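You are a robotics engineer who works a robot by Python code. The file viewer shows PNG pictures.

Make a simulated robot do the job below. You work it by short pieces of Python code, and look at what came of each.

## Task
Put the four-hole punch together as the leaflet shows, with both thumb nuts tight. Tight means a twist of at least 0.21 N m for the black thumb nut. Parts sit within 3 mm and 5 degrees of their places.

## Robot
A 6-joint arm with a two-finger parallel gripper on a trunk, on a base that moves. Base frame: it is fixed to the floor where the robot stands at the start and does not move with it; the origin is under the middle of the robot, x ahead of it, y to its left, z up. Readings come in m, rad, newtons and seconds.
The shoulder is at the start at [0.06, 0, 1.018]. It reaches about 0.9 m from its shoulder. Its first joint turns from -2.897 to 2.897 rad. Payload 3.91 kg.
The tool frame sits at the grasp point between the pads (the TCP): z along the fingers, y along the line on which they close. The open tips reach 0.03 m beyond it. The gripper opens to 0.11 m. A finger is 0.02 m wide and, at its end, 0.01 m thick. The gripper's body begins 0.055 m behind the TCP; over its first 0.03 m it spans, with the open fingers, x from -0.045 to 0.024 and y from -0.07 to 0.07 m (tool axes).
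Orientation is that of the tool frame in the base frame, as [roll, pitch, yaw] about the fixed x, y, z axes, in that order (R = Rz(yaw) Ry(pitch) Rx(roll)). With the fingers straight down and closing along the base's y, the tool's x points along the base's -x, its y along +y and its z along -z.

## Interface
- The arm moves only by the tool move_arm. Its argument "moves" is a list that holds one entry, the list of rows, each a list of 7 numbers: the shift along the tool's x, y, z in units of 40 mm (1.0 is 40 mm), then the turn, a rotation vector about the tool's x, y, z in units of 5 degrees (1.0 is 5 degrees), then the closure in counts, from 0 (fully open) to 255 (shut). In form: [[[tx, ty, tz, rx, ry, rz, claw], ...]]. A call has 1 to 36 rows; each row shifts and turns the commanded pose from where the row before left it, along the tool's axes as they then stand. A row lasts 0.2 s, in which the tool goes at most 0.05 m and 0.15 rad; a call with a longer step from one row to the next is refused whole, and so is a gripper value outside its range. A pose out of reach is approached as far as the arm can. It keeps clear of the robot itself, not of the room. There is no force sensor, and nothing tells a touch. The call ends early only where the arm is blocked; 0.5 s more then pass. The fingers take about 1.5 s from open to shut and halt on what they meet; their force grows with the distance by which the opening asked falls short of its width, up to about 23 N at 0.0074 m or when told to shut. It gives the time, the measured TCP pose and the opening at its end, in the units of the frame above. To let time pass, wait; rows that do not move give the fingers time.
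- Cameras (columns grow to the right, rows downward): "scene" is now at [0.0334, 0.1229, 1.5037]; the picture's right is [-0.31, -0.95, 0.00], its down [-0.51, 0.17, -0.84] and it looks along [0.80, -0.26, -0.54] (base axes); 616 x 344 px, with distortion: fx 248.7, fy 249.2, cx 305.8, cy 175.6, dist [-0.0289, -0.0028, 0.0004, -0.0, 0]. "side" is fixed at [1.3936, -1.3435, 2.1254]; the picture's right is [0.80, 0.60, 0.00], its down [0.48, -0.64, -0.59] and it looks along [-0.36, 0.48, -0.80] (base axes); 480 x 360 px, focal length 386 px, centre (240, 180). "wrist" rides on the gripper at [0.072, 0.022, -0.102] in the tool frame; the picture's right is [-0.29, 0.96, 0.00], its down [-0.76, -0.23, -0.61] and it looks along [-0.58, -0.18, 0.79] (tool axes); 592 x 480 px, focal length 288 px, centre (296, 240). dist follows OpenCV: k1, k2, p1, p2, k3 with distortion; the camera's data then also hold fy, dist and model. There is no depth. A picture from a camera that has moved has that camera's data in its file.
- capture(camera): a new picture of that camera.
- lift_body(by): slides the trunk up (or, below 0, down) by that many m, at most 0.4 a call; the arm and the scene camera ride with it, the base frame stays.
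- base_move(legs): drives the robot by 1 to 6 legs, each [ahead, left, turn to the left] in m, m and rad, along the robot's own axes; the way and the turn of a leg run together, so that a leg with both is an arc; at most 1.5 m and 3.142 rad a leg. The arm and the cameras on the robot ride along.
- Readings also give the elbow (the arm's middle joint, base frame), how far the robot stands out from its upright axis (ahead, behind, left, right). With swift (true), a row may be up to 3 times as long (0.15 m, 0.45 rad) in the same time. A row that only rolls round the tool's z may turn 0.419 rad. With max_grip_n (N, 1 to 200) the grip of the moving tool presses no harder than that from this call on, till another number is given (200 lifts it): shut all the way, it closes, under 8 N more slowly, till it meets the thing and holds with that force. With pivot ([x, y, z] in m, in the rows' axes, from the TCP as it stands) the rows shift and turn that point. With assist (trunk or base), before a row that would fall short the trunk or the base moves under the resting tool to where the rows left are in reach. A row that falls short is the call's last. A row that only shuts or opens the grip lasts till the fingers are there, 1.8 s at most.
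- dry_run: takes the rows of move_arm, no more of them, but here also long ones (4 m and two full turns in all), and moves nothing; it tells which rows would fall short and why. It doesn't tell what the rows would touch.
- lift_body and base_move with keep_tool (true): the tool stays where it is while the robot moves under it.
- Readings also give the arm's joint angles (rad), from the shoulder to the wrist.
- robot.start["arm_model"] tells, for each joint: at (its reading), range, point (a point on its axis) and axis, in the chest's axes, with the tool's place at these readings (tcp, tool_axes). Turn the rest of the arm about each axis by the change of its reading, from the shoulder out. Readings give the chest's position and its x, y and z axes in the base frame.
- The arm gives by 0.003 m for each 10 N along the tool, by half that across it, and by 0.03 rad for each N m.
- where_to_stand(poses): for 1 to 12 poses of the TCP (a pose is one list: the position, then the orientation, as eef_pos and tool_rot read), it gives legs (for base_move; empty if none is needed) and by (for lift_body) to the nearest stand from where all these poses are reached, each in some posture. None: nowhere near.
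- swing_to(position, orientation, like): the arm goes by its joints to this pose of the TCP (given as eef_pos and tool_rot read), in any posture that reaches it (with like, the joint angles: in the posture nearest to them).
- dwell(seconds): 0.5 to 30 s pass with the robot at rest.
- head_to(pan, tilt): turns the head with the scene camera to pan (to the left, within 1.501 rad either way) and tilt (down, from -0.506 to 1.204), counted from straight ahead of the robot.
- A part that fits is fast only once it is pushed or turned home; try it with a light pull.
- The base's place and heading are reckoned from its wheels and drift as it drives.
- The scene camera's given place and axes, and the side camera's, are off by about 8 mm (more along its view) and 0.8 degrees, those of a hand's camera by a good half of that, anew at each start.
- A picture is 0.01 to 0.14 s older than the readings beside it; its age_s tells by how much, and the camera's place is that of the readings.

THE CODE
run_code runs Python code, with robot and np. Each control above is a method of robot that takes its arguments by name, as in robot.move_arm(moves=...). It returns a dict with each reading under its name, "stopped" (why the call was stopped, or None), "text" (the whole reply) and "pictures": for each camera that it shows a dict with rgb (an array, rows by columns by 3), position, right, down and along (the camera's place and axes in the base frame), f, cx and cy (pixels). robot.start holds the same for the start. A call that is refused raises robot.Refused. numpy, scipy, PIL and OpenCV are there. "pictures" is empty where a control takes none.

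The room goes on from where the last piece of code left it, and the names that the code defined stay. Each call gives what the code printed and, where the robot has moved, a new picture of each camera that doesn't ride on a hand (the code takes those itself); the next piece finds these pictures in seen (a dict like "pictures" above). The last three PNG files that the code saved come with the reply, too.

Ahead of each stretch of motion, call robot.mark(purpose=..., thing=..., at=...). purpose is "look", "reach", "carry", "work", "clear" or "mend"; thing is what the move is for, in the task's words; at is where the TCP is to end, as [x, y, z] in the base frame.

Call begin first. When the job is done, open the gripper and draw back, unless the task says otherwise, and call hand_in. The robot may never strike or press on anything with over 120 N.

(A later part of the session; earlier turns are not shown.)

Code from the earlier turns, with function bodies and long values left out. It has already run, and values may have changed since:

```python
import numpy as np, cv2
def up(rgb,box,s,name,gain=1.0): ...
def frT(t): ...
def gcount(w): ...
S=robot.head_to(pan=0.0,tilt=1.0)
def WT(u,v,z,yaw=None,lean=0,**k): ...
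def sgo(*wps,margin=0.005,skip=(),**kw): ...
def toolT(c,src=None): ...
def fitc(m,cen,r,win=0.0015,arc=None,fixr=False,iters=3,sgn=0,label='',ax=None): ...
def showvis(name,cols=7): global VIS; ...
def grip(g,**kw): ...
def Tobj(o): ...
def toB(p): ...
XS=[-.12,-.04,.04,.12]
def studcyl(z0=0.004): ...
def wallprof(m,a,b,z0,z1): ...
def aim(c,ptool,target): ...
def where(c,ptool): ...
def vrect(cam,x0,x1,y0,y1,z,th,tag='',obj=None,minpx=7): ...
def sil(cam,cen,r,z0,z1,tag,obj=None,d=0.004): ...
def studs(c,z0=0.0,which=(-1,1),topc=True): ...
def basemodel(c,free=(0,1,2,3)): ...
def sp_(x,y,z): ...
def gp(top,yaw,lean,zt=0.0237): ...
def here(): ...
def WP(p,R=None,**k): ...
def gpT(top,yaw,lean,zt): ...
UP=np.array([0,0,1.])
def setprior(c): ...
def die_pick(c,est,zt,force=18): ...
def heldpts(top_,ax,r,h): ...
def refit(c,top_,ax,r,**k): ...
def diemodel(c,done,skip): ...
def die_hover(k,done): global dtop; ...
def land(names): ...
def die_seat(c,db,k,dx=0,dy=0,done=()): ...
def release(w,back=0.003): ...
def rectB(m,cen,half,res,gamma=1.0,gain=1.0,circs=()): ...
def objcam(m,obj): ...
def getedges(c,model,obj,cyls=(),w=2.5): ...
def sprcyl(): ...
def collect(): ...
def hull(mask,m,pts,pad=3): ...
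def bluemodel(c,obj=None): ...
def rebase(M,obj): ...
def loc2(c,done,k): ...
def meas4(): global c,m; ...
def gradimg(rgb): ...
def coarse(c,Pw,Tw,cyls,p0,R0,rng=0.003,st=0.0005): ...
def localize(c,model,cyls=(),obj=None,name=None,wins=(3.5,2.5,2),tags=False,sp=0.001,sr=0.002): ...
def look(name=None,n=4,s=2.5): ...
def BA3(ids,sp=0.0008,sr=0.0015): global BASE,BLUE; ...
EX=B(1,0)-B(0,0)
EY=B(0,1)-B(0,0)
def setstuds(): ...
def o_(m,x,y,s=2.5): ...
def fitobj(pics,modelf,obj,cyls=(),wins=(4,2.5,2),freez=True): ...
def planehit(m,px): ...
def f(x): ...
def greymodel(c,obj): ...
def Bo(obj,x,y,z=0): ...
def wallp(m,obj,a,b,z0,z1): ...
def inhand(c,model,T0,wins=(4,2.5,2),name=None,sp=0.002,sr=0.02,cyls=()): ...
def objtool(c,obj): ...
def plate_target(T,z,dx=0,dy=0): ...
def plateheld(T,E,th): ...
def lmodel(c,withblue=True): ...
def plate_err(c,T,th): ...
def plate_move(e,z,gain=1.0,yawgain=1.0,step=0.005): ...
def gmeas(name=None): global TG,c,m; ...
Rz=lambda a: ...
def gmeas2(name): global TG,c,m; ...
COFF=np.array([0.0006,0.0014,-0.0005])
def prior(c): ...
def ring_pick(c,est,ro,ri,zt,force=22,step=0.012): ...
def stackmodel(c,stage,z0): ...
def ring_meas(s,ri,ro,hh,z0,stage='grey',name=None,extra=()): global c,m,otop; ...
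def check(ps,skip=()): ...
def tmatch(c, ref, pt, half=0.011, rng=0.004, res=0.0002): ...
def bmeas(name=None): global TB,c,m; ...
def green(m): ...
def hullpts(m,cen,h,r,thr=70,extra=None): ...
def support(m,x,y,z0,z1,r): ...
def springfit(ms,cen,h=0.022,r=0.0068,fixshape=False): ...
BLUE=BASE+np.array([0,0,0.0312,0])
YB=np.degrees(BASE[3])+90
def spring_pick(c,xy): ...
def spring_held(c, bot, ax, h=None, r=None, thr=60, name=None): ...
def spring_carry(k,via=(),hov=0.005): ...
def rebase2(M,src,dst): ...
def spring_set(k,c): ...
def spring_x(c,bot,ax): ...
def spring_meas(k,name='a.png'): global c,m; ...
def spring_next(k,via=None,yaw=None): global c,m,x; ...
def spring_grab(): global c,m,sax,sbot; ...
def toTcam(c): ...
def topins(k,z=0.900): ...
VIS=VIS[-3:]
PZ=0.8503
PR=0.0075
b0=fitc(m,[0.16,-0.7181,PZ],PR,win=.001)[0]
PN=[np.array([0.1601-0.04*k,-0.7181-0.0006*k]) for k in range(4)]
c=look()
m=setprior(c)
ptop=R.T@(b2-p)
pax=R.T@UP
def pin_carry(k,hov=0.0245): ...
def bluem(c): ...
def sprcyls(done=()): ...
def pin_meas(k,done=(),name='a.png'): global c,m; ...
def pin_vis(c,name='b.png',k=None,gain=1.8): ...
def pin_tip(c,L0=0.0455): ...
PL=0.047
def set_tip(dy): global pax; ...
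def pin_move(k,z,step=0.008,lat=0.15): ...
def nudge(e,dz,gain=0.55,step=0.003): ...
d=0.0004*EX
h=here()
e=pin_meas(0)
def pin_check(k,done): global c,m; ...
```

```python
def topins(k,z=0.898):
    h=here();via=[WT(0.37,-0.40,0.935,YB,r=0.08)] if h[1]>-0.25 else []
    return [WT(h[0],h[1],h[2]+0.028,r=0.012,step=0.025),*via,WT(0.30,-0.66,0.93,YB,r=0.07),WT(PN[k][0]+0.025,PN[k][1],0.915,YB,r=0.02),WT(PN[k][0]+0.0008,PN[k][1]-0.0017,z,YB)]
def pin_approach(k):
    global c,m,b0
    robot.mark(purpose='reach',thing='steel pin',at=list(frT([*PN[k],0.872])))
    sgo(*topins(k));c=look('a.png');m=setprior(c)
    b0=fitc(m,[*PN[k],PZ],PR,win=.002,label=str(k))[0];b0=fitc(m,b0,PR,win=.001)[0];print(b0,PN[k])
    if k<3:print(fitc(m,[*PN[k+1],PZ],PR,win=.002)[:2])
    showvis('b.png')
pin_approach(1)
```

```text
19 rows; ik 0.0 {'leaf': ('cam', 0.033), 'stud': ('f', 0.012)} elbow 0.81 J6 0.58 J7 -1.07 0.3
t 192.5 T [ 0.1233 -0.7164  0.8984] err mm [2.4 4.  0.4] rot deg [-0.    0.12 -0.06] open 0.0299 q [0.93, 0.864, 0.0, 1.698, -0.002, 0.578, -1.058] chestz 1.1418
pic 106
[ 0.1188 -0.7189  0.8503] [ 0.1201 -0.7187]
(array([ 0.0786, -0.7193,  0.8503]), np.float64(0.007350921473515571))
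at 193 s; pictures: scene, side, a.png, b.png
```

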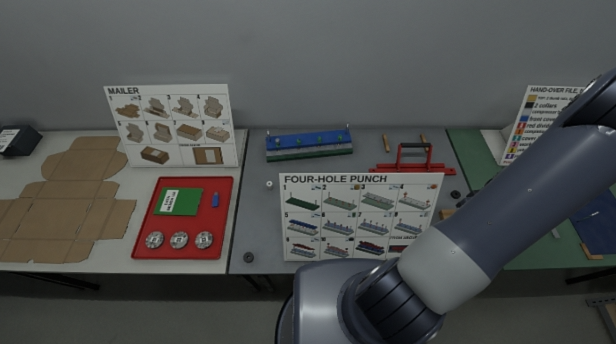

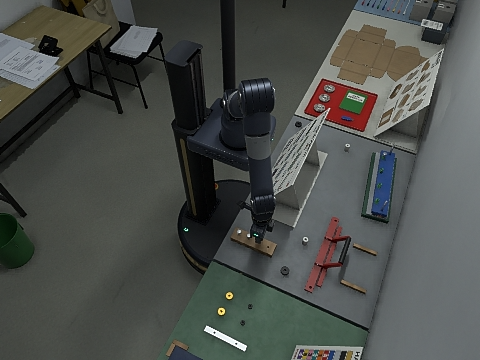

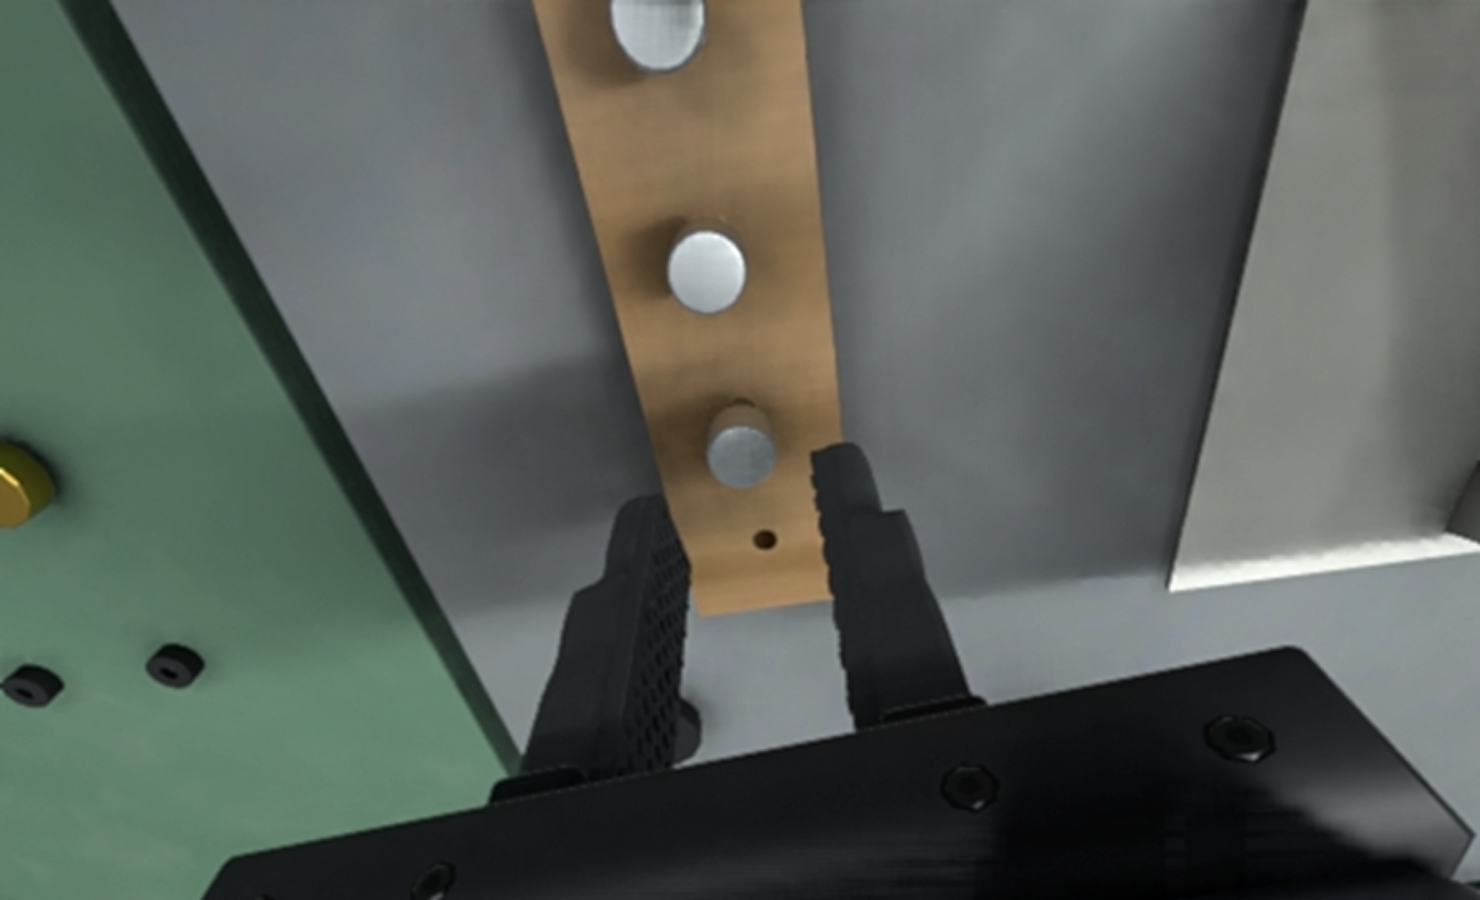

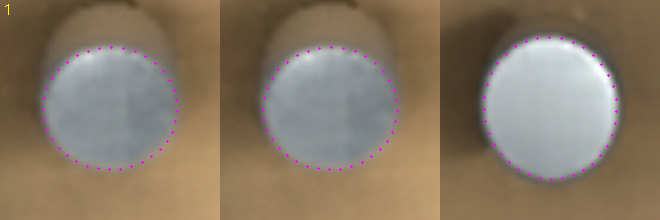

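```python
def pin_pick(k):
    global c,m,ptop,pax,pre
    tg=aim(c,[0,0,0.0212],b0);print(tg,(tg-here())*1e3)
    sgo(WP(tg,step=0.012))
    c=look();m=setprior(c);p,R=toolT(c);b1=fitc(m,b0,PR,win=.002,label='pre')[0];b1=fitc(m,b1,PR,win=.001,label='pre')[0];pre=R.T@(b1-p);print('head in tool frame before closing',pre)
    if abs(pre[1])>0.0012:
        showvis('b.png');return
    grip(255,max_grip_n=14)
    c=look();m=setprior(c);p,R=toolT(c)
    b2=fitc(m,b1,PR,win=.0012,label='held',fixr=True)[0];ptop=R.T@(b2-p);pax=R.T@UP;print('held',ptop,pax);ptop[1]=0
    showvis('b.png');up(c['rgb'],(240,90,370,260),5,'a.png',1.6)
pin_pick(1)
```

```text
[ 0.1173 -0.7209  0.8715] [ -3.6259  -0.5298 -26.4666]
3 rows; ik 0.0 {} elbow 1.69 J6 0.52 J7 -1.08 -1.07
t 193.5 T [ 0.1177 -0.7178  0.8713] err mm [ 0.5  3.1 -0.2] rot deg [0.03 0.01 0.  ] open 0.0299 q [0.939, 0.932, 0.0, 1.695, -0.002, 0.515, -1.066] chestz 1.1418
pic 107
head in tool frame before closing [-0.0013 -0.0003  0.0211]
t 194.8 T [ 0.1175 -0.7179  0.8717] err mm [0.3 3.1 0.2] rot deg [ 0.01  0.25 -0.11] open 0.015 q [0.939, 0.932, 0.0, 1.693, -0.003, 0.52, -1.066] chestz 1.1417
pic 108
held [-0.0013  0.0001  0.0211] [ 0.0034  0.0016 -1.    ]
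at 195 s; pictures: scene, side, b.png, a.png
```

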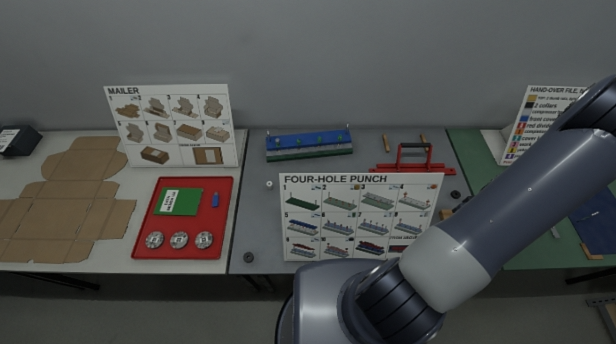

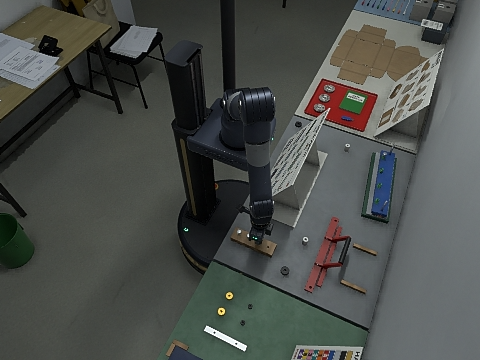

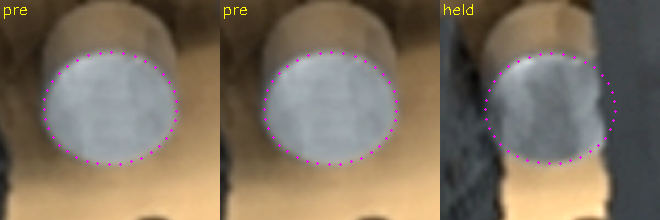

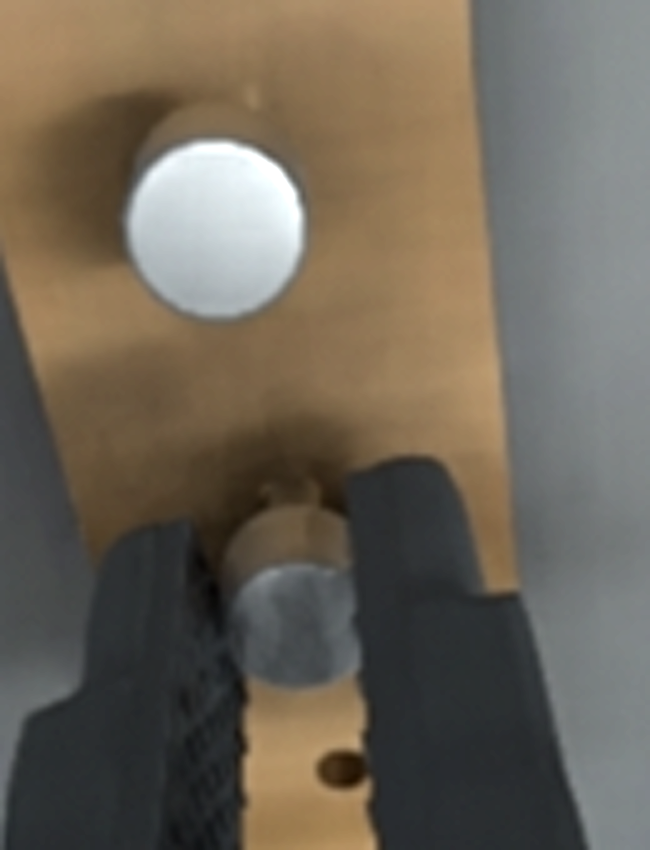

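```python
COFF0=COFF.copy();COFF=np.array([0.0014,0.0017,-0.0015])
pin_carry(1,hov=0.027);e=pin_meas(1,(0,));pin_vis(c,k=1);dy,L=pin_tip(c)
```

```text
20 rows; ik 0.0 {'leaf': ('cam', 0.043)} elbow 0.95 J6 0.53 J7 -1.08 0.17
t 199.8 T [ 0.4461 -0.2063  0.9465] err mm [ 3.   0.7 -1.4] rot deg [-0.11  0.21 -0.11] open 0.0149 q [-0.298, 1.112, 0.0, 0.927, 0.002, 1.103, 0.169] chestz 1.1422
pic 109
loc 109 n 181 med 0.08 tool [ 0.4451 -0.2048  0.9457] d prior [-0.36  0.74 -0.67] [ 0.04 -0.04  0.07] sd [0.16 0.31 0.18] act-cmd [ 2.04  2.24 -2.16]
{'bB': (58, 0.05), 'bF': (69, 0.05), 'bH': (29, -0.31), 'bL': (12, -0.07), 'bR': (13, -0.03)}
pin tip vs hole [-0.5191  0.5147 26.3316]
shank y mm [-0.36 -0.34 -0.31 -0.29 -0.34 -0.34 -0.54 -0.52 -0.49] r [2.9  3.02 3.05 3.02 3.02 3.07 2.82 2.95 2.97]
dy -0.33692243661020516 visible length 0.0500000000000004
at 200 s; pictures: scene, side, a.png, b.png
```

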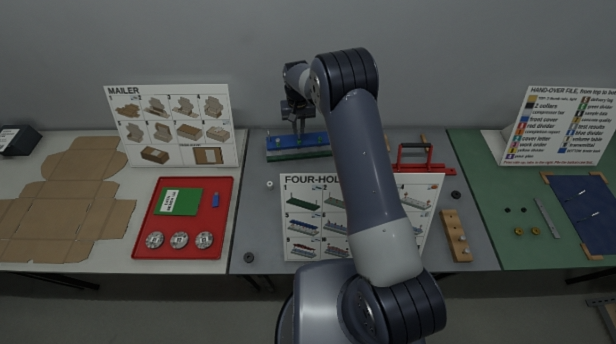

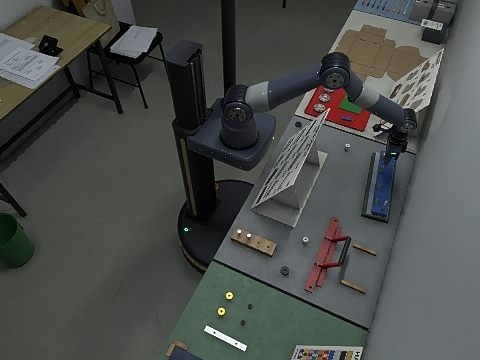

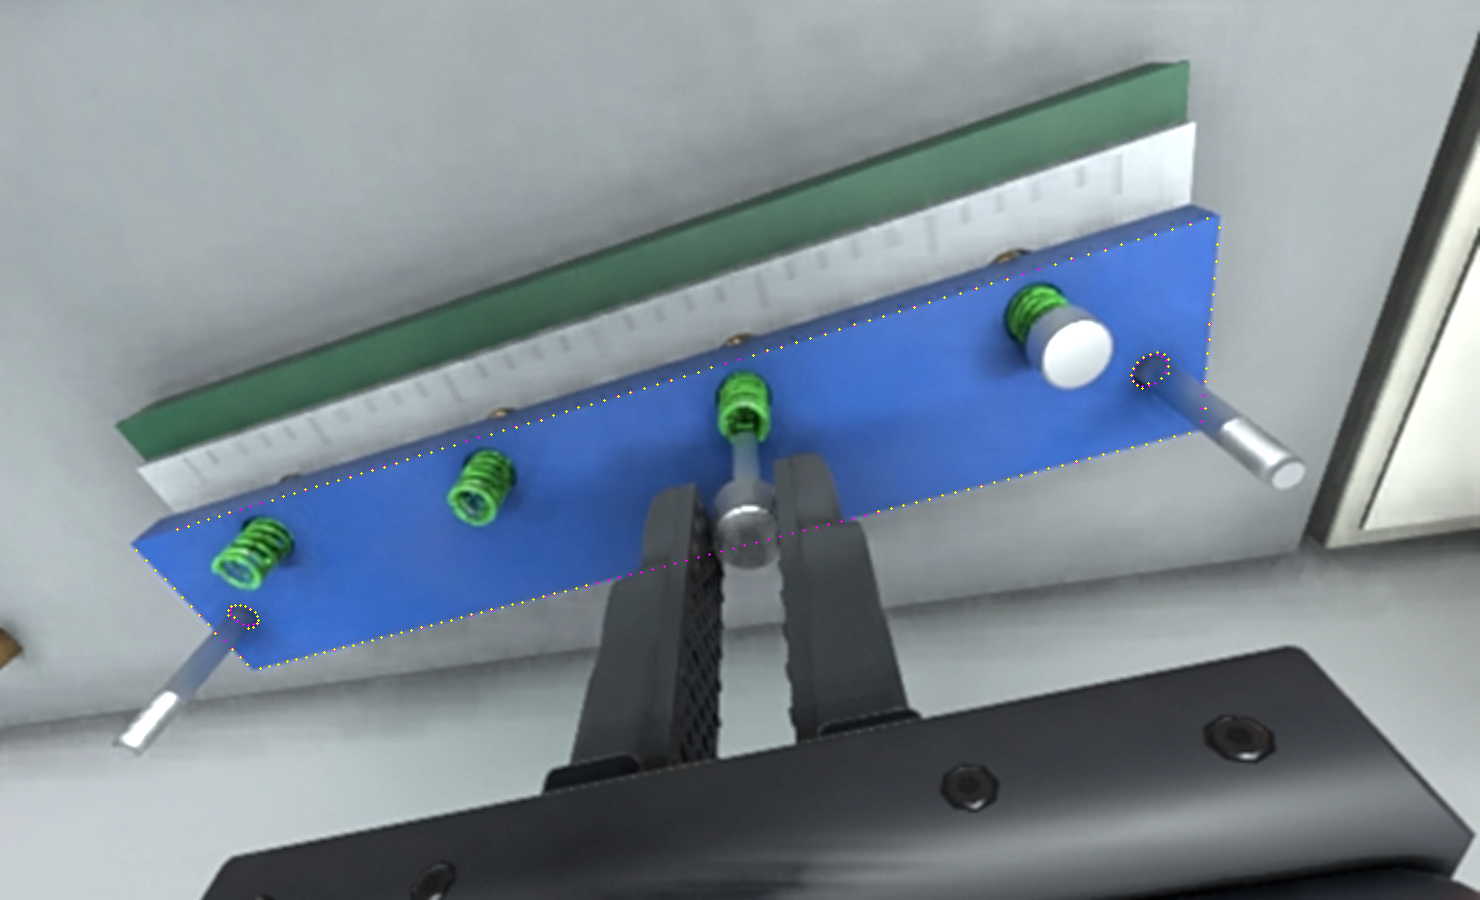

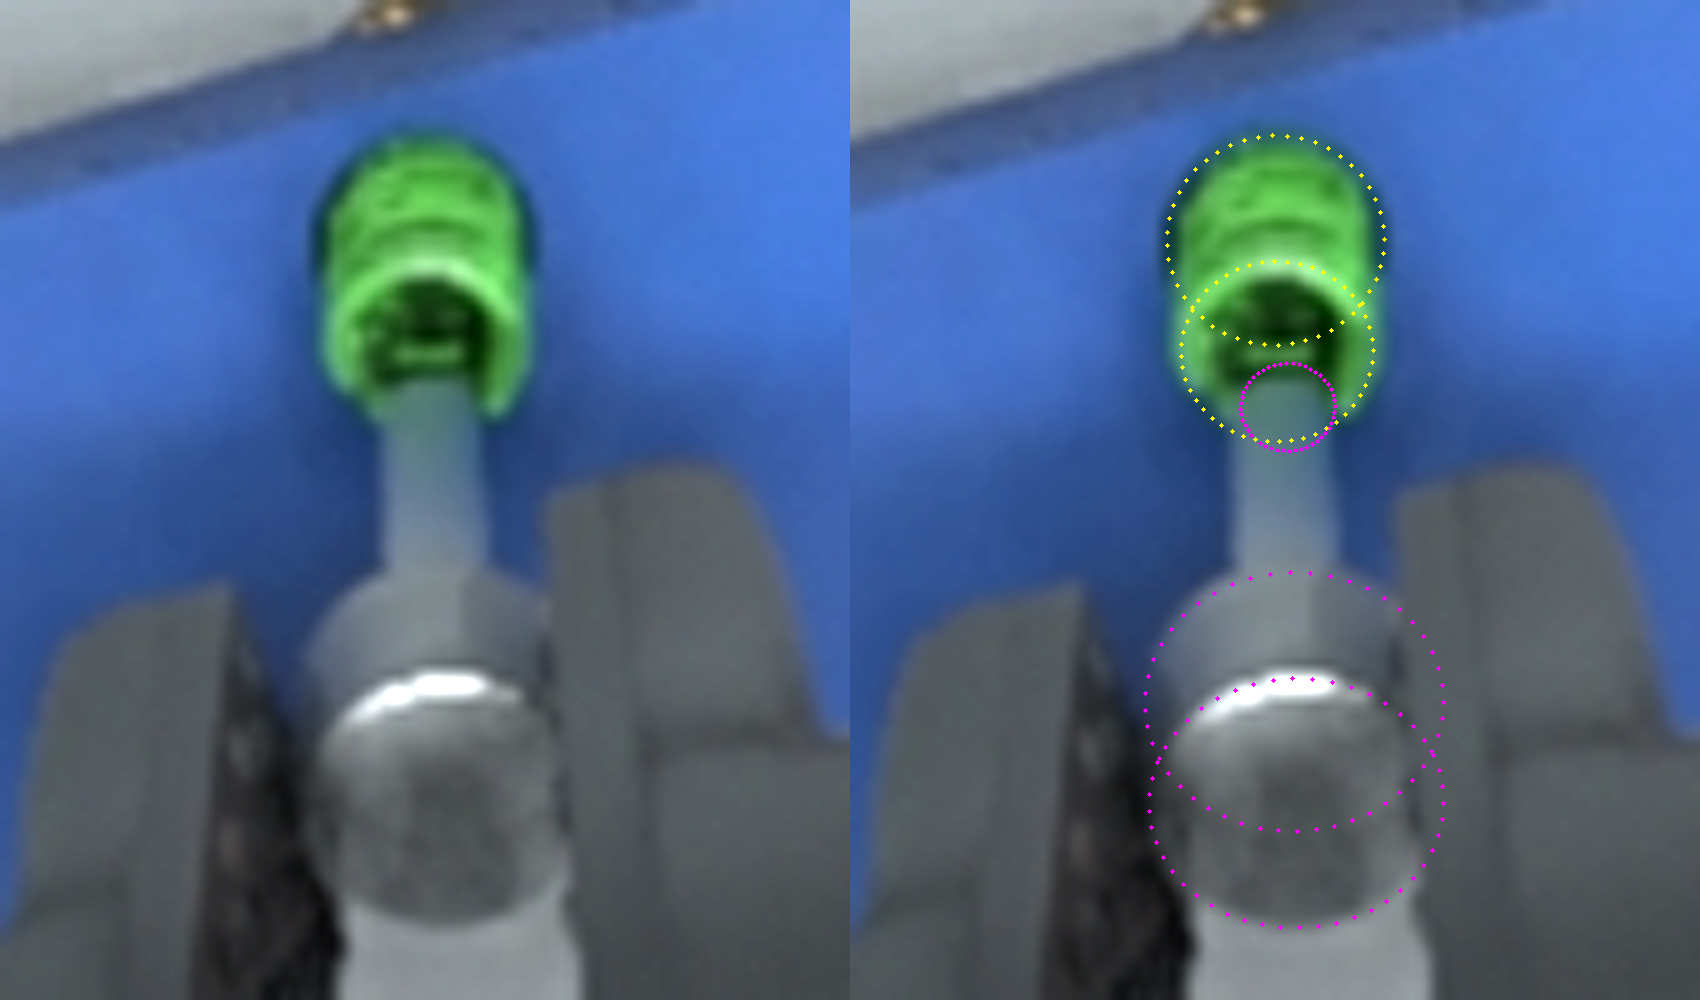

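```python
Ro,to=Tobj(BLUE)
for z in(0.030,0.032,0.034):
    r_=fitc(m,Bo(BLUE,XS[0],0,z),PR,win=.0015,label='top');print(z,(Ro.T@(r_[0]-to)-[XS[0],0,0])*1e3,r_[1])
VIS.clear()
set_tip(-0.00045)
def pin_e(k):return Ro.T@(where(c,ptop-pax*PL)-to)-[XS[k],0,0]
e=pin_e(1);print(e*1e3)
sgo(WP(here()-(e[2]+0.0005)*UP,step=0.009));e=pin_meas(1,(0,))
```

```text
0.03 [-0.2912  1.0097 30.    ] 0.007705560097130419
0.032 [ 0.4106  0.0854 32.    ] 0.007613303281429328
0.034 [ 1.1123 -0.839  34.    ] 0.007521048719483867
tip [-0.0015 -0.0005  0.0681]
[-0.0692  0.5143 26.334 ]
4 rows; ik 0.0 {} elbow 0.94 J6 1.05 J7 0.17 0.17
t 200.9 T [ 0.4446 -0.2055  0.9177] err mm [ 1.6  1.5 -3.4] rot deg [-0.11  0.21 -0.11] open 0.0149 q [-0.298, 1.155, 0.0, 0.93, 0.002, 1.058, 0.168] chestz 1.1422
pic 110
loc 110 n 185 med 0.09 tool [ 0.4446 -0.2055  0.9189] d prior [ 0.14  0.29 -0.22] [ 0.03 -0.07  0.04] sd [0.11 0.27 0.16] act-cmd [ 1.6   1.54 -2.22]
{'bB': (61, 0.06), 'bF': (75, 0.05), 'bH': (22, -0.27), 'bL': (13, -0.05), 'bR': (14, -0.04)}
pin tip vs hole [ 0.5907  0.014  -0.5589]
at 201 s; pictures: scene, side, a.png
```

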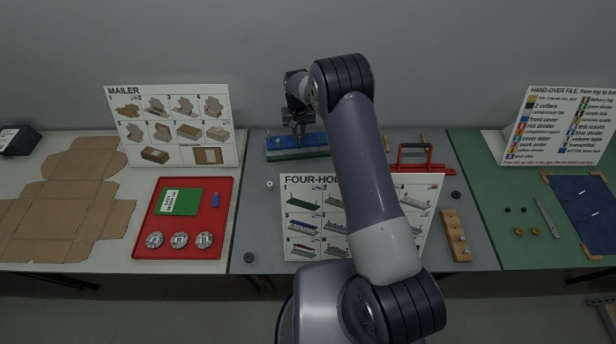

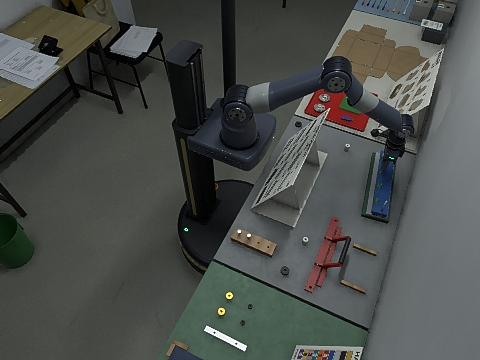

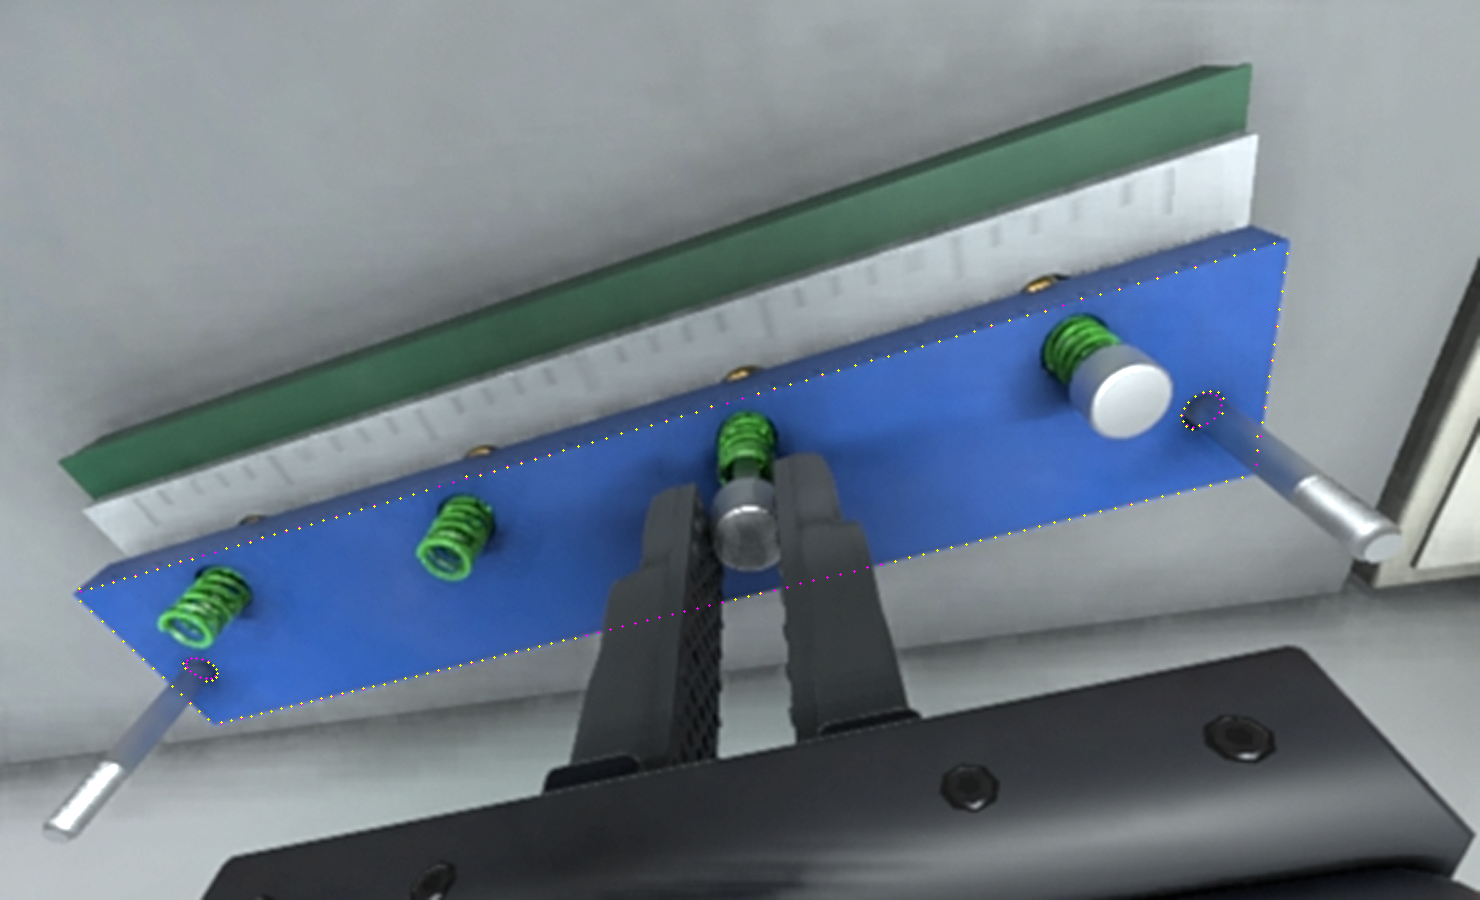

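```python
def pin_home(k,done,e,gain=0.3):
    h=here();d=-(e[0]*EX+e[1]*EY)*gain
    sgo(WP(h+d-0.0012*UP,step=0.002,r=0.0005),WP(h+d-(e[2]+0.0158)*UP,step=0.003))
    e=pin_meas(k,done);pin_vis(c,k=k);return e
e=pin_home(1,(0,),e)
```

```text
7 rows; ik 0.0 {} elbow 0.94 J6 1.03 J7 0.17 0.17
t 202.6 T [ 0.4444 -0.2068  0.9057] err mm [ 1.4 -0.  -0.1] rot deg [ 0.01  0.25 -0.11] open 0.0149 q [-0.297, 1.178, 0.0, 0.93, 0.003, 1.033, 0.168] chestz 1.1422
pic 111
loc 111 n 176 med 0.11 tool [ 0.4443 -0.206   0.9049] d prior [-0.39  0.24 -0.05] [ 0.05 -0.08  0.02] sd [0.09 0.27 0.15] act-cmd [ 1.31  0.81 -0.94]
{'bB': (61, 0.06), 'bF': (75, 0.07), 'bH': (15, -0.31), 'bL': (11, -0.06), 'bR': (14, -0.04)}
pin tip vs hole [  1.029   -0.3423 -14.5205]
at 203 s; pictures: scene, side, a.png, b.png
```

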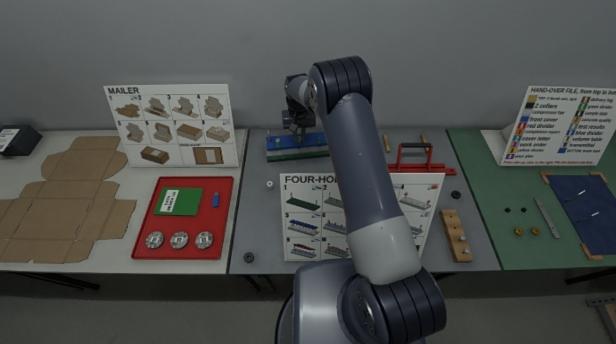

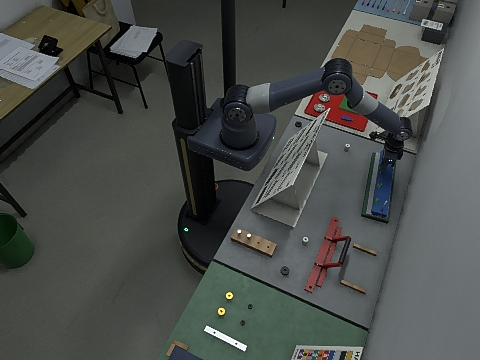

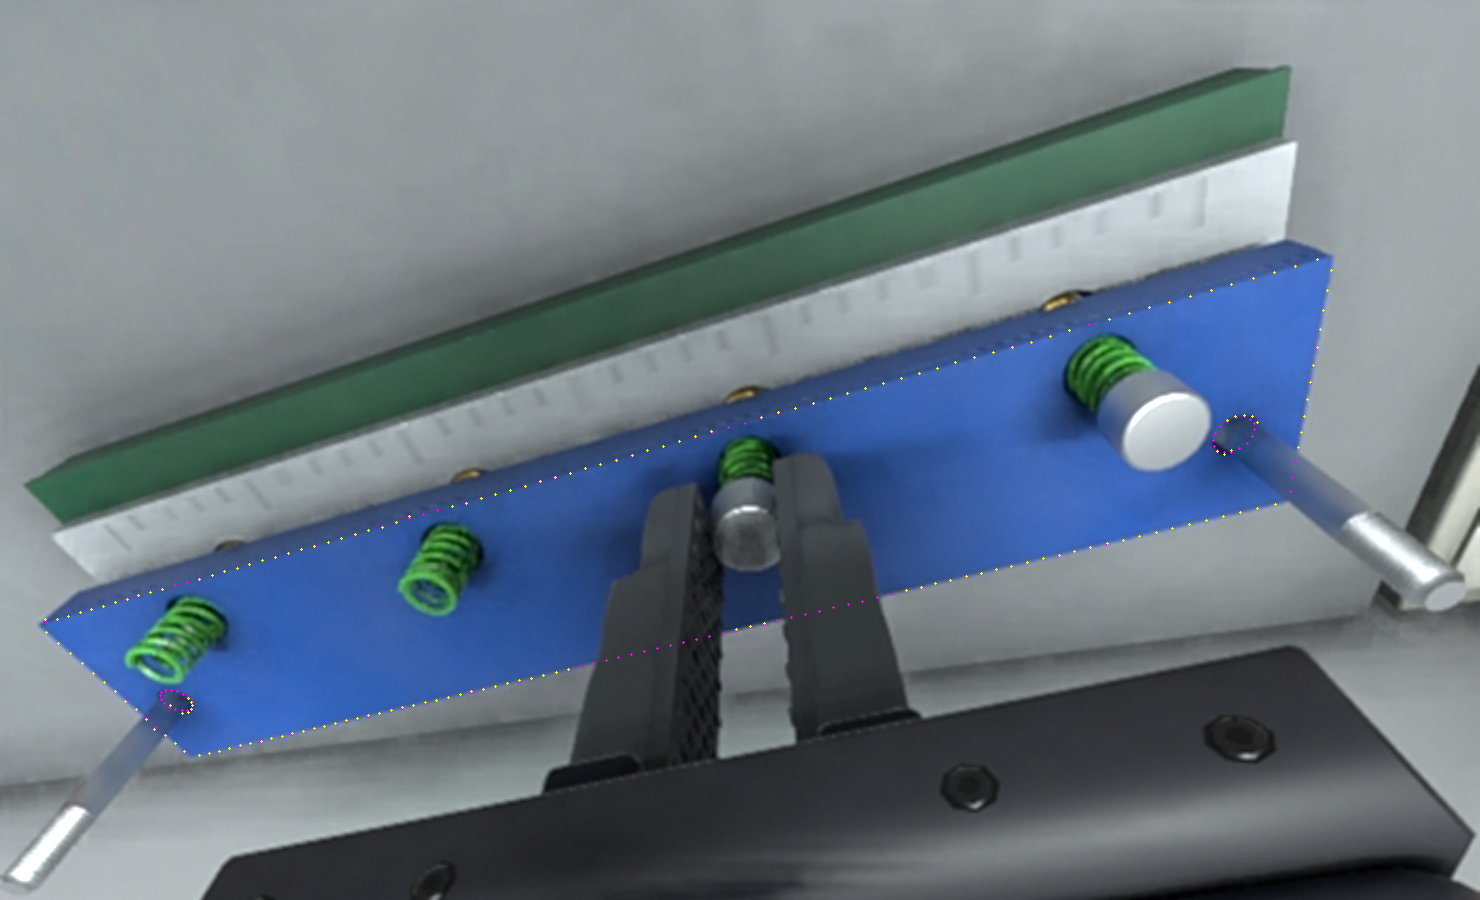

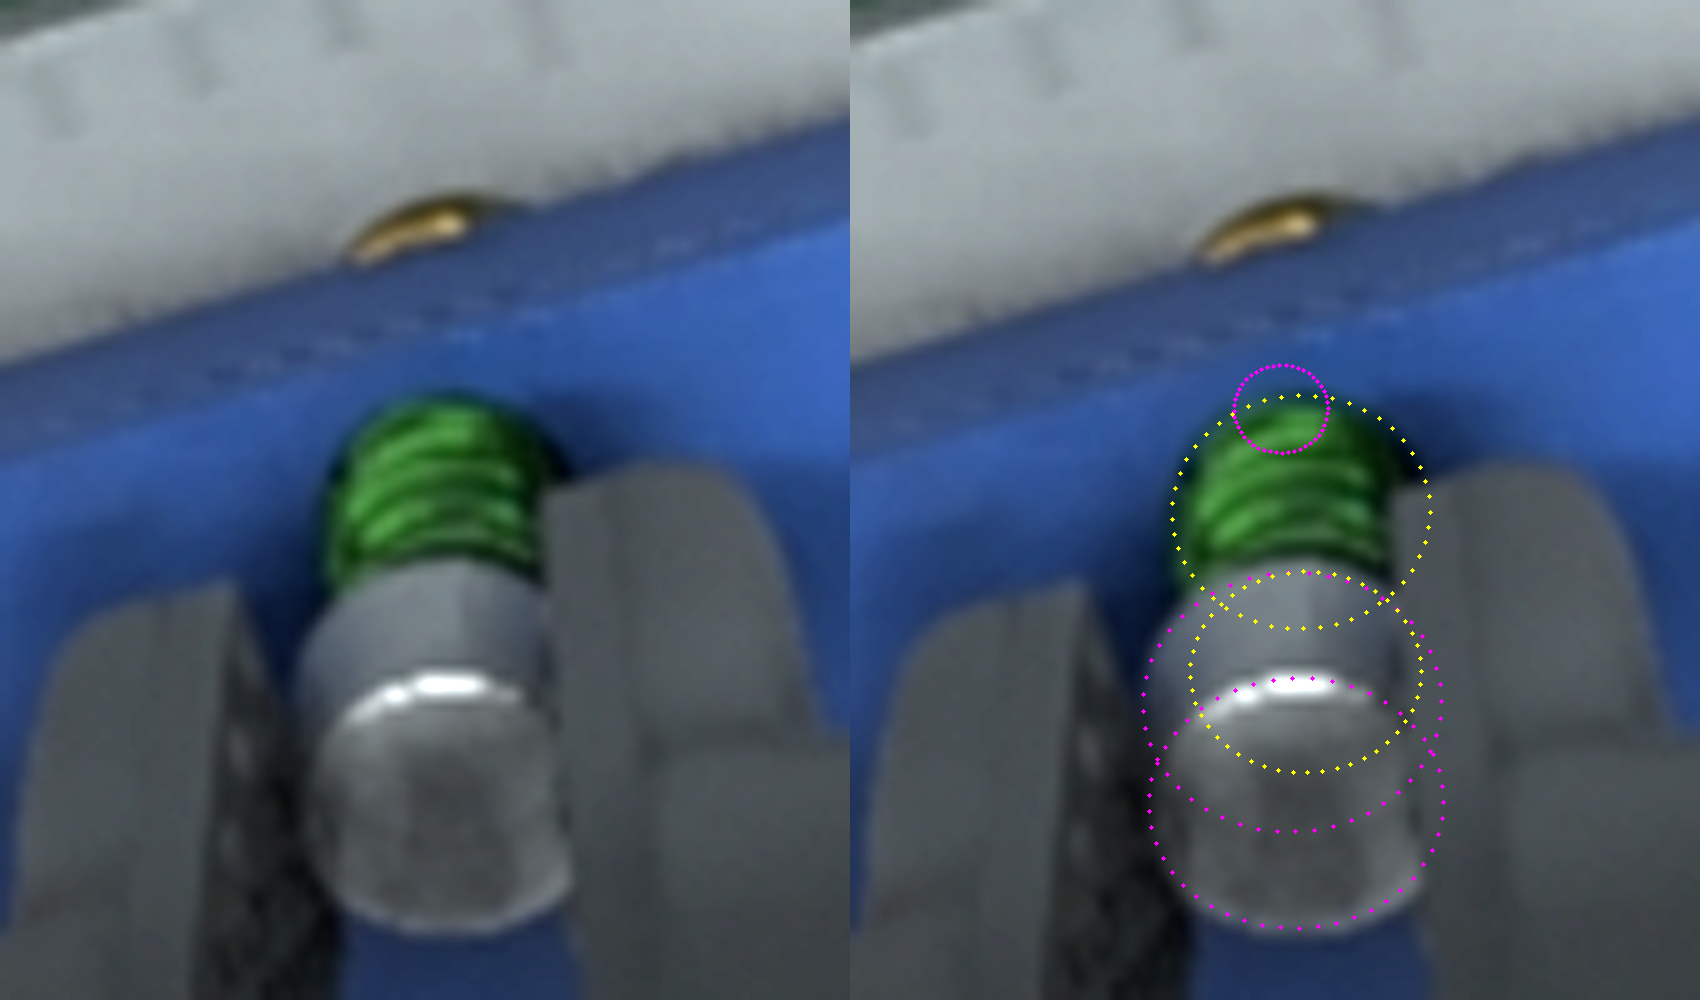

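```python
def pin_release(k,done):
    robot.mark(purpose='clear',thing='steel pin',at=list(frT(here()+[0,0,0.03])))
    grip(gcount(0.030),quiet=True)
    global c,m
    c=look();c['ref']=prior(c);m=localize(c,bluem(c),sprcyls(done),obj=BLUE)
    for j in done:
        r_=fitc(m,Bo(BLUE,XS[j],0,0.0315),PR,win=.0015,label='top');print(j,(Ro.T@(r_[0]-to)-[XS[j],0,0])*1e3,r_[1])
    showvis('c.png')
pin_release(1,(0,1))
PN[2]=np.array([0.0785,-0.7196]);PN[3]=np.array([0.0385,-0.7202])
pin_approach(2)
```

```text
pic 112
loc 112 n 174 med 0.09 tool [ 0.4441 -0.2053  0.9043] d prior [-0.08  0.37 -0.26] [ 0.08 -0.08  0.02] sd [0.09 0.27 0.15] act-cmd [ 1.07  1.56 -1.57]
0 [ 0.1295  0.3111 31.5   ] 0.007686349426204472
1 [ 0.3669 -0.4468 31.5   ] 0.00779782200410755
18 rows; ik 0.0 {'leaf': ('cam', 0.034)} elbow 0.94 J6 0.53 J7 -1.16 0.17
t 208.0 T [ 0.0803 -0.7191  0.8978] err mm [ 1.   2.2 -0.2] rot deg [ 0.01  0.25 -0.11] open 0.0295 q [1.019, 0.836, 0.0, 1.777, -0.003, 0.532, -1.145] chestz 1.142
pic 113
[ 0.0795 -0.7189  0.8503] [ 0.0785 -0.7196]
(array([ 0.0394, -0.7195,  0.8503]), np.float64(0.007297410543612993))
at 208 s; pictures: scene, side, c.png, a.png, b.png
```

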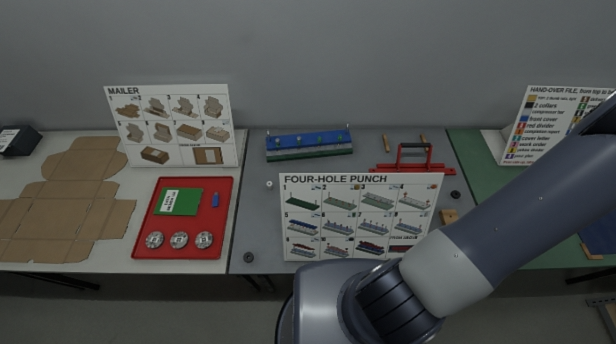

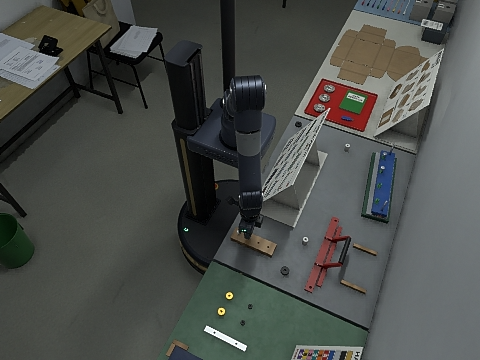

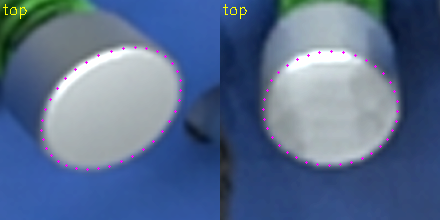

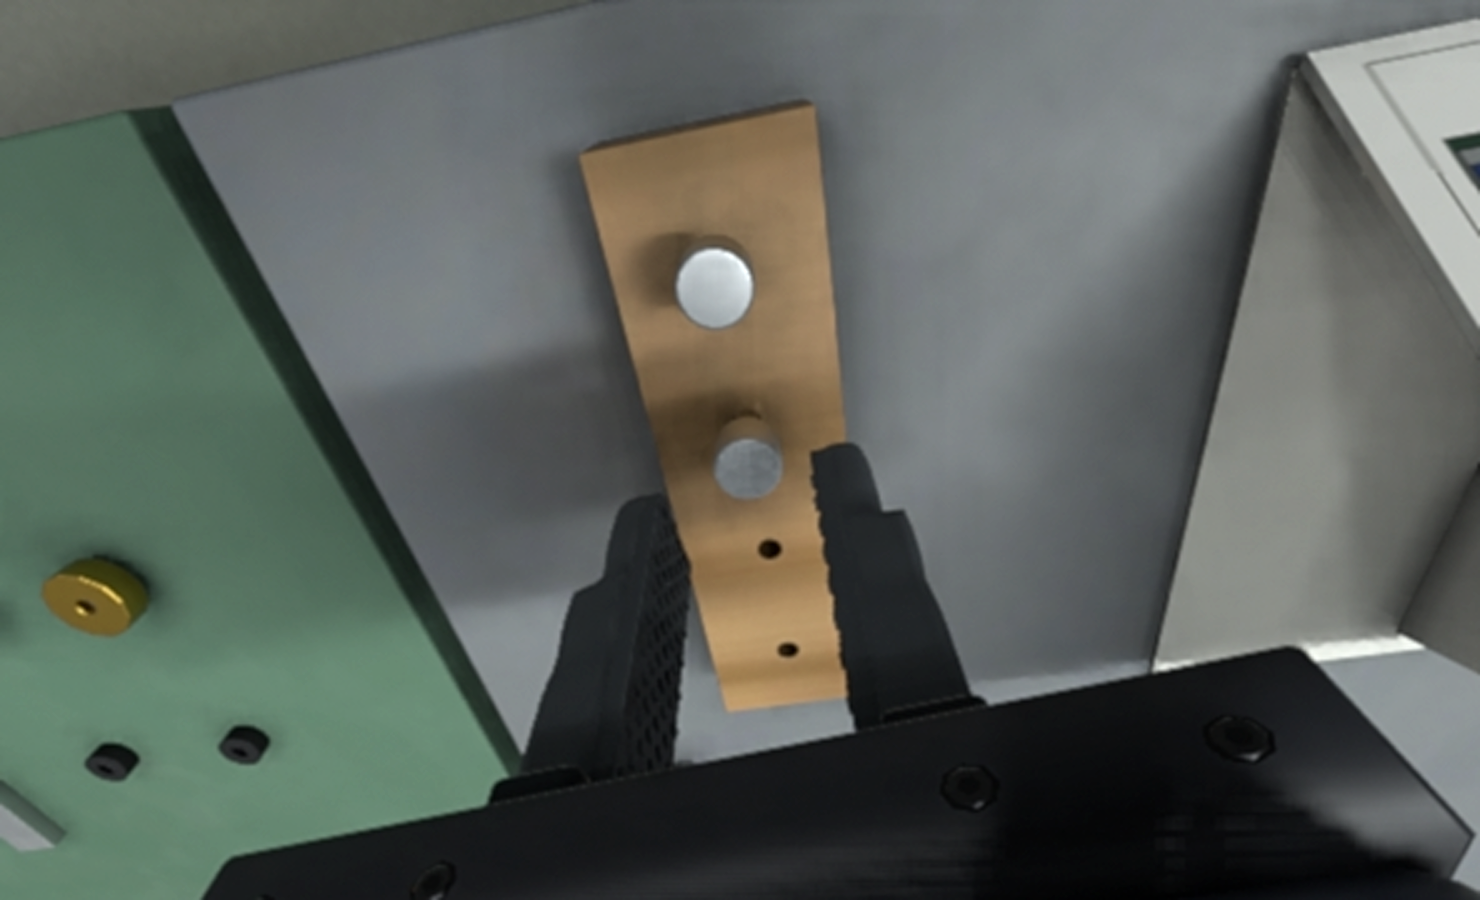

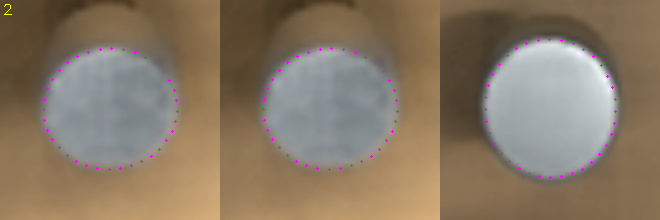

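```python
COFF1=COFF.copy();COFF=COFF0.copy()
m=setprior(c);b0=fitc(m,b0,PR,win=.0015)[0];VIS.clear()
pin_pick(2)
assert 0.0145<S['opening']<0.0156
COFF=COFF1.copy()
pin_carry(2,hov=0.027);e=pin_meas(2,(0,1));pin_vis(c,k=2,name='c.png');dy,L=pin_tip(c)
```

```text
[ 0.0786 -0.7206  0.872 ] [ -0.6591   0.6771 -26.048 ]
3 rows; ik 0.0 {} elbow 1.77 J6 0.47 J7 -1.15 -1.15
t 208.9 T [ 0.0806 -0.7192  0.8726] err mm [1.9 1.4 0.6] rot deg [ 0.01  0.25 -0.11] open 0.0295 q [1.018, 0.904, 0.0, 1.768, -0.005, 0.473, -1.143] chestz 1.142
pic 114
head in tool frame before closing [ 0.0003 -0.0002  0.0221]
t 210.1 T [ 0.0808 -0.7191  0.873 ] err mm [2.2 1.5 1. ] rot deg [-0.27  0.15 -0.11] open 0.0149 q [1.016, 0.902, 0.0, 1.77, -0.014, 0.466, -1.133] chestz 1.142
pic 115
held [0.001  0.0001 0.0219] [ 0.0042 -0.0044 -1.    ]
20 rows; ik 0.0 {'leaf': ('cam', 0.043)} elbow 0.97 J6 0.48 J7 -1.15 0.04
t 215.2 T [ 0.4566 -0.2838  0.9461] err mm [ 0.5  2.4 -2.6] rot deg [ 0.07  0.08 -0.17] open 0.0148 q [-0.164, 1.093, 0.0, 0.967, 0.002, 1.082, 0.033] chestz 1.1422
pic 116
loc 116 n 149 med 0.08 tool [ 0.4572 -0.2845  0.9463] d prior [-0.11  0.26 -0.6 ] [-0.02 -0.02  0.03] sd [0.19 0.39 0.31] act-cmd [ 1.22  1.78 -2.4 ]
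{'bB': (55, 0.01), 'bF': (67, 0.04), 'bH': (14, -0.35), 'bR': (13, -0.06)}
pin tip vs hole [-0.1483 -0.2618 26.1008]
shank y mm [-0.42 -0.42 -0.31 -0.39 -0.42 -0.42 -0.44 -0.44 -0.73] r [2.85 2.9  3.   2.97 3.   3.   2.97 3.02 2.9 ]
dy -0.4167609986840255 visible length 0.044000000000000226
at 215 s; pictures: scene, side, b.png, a.png, c.png
```

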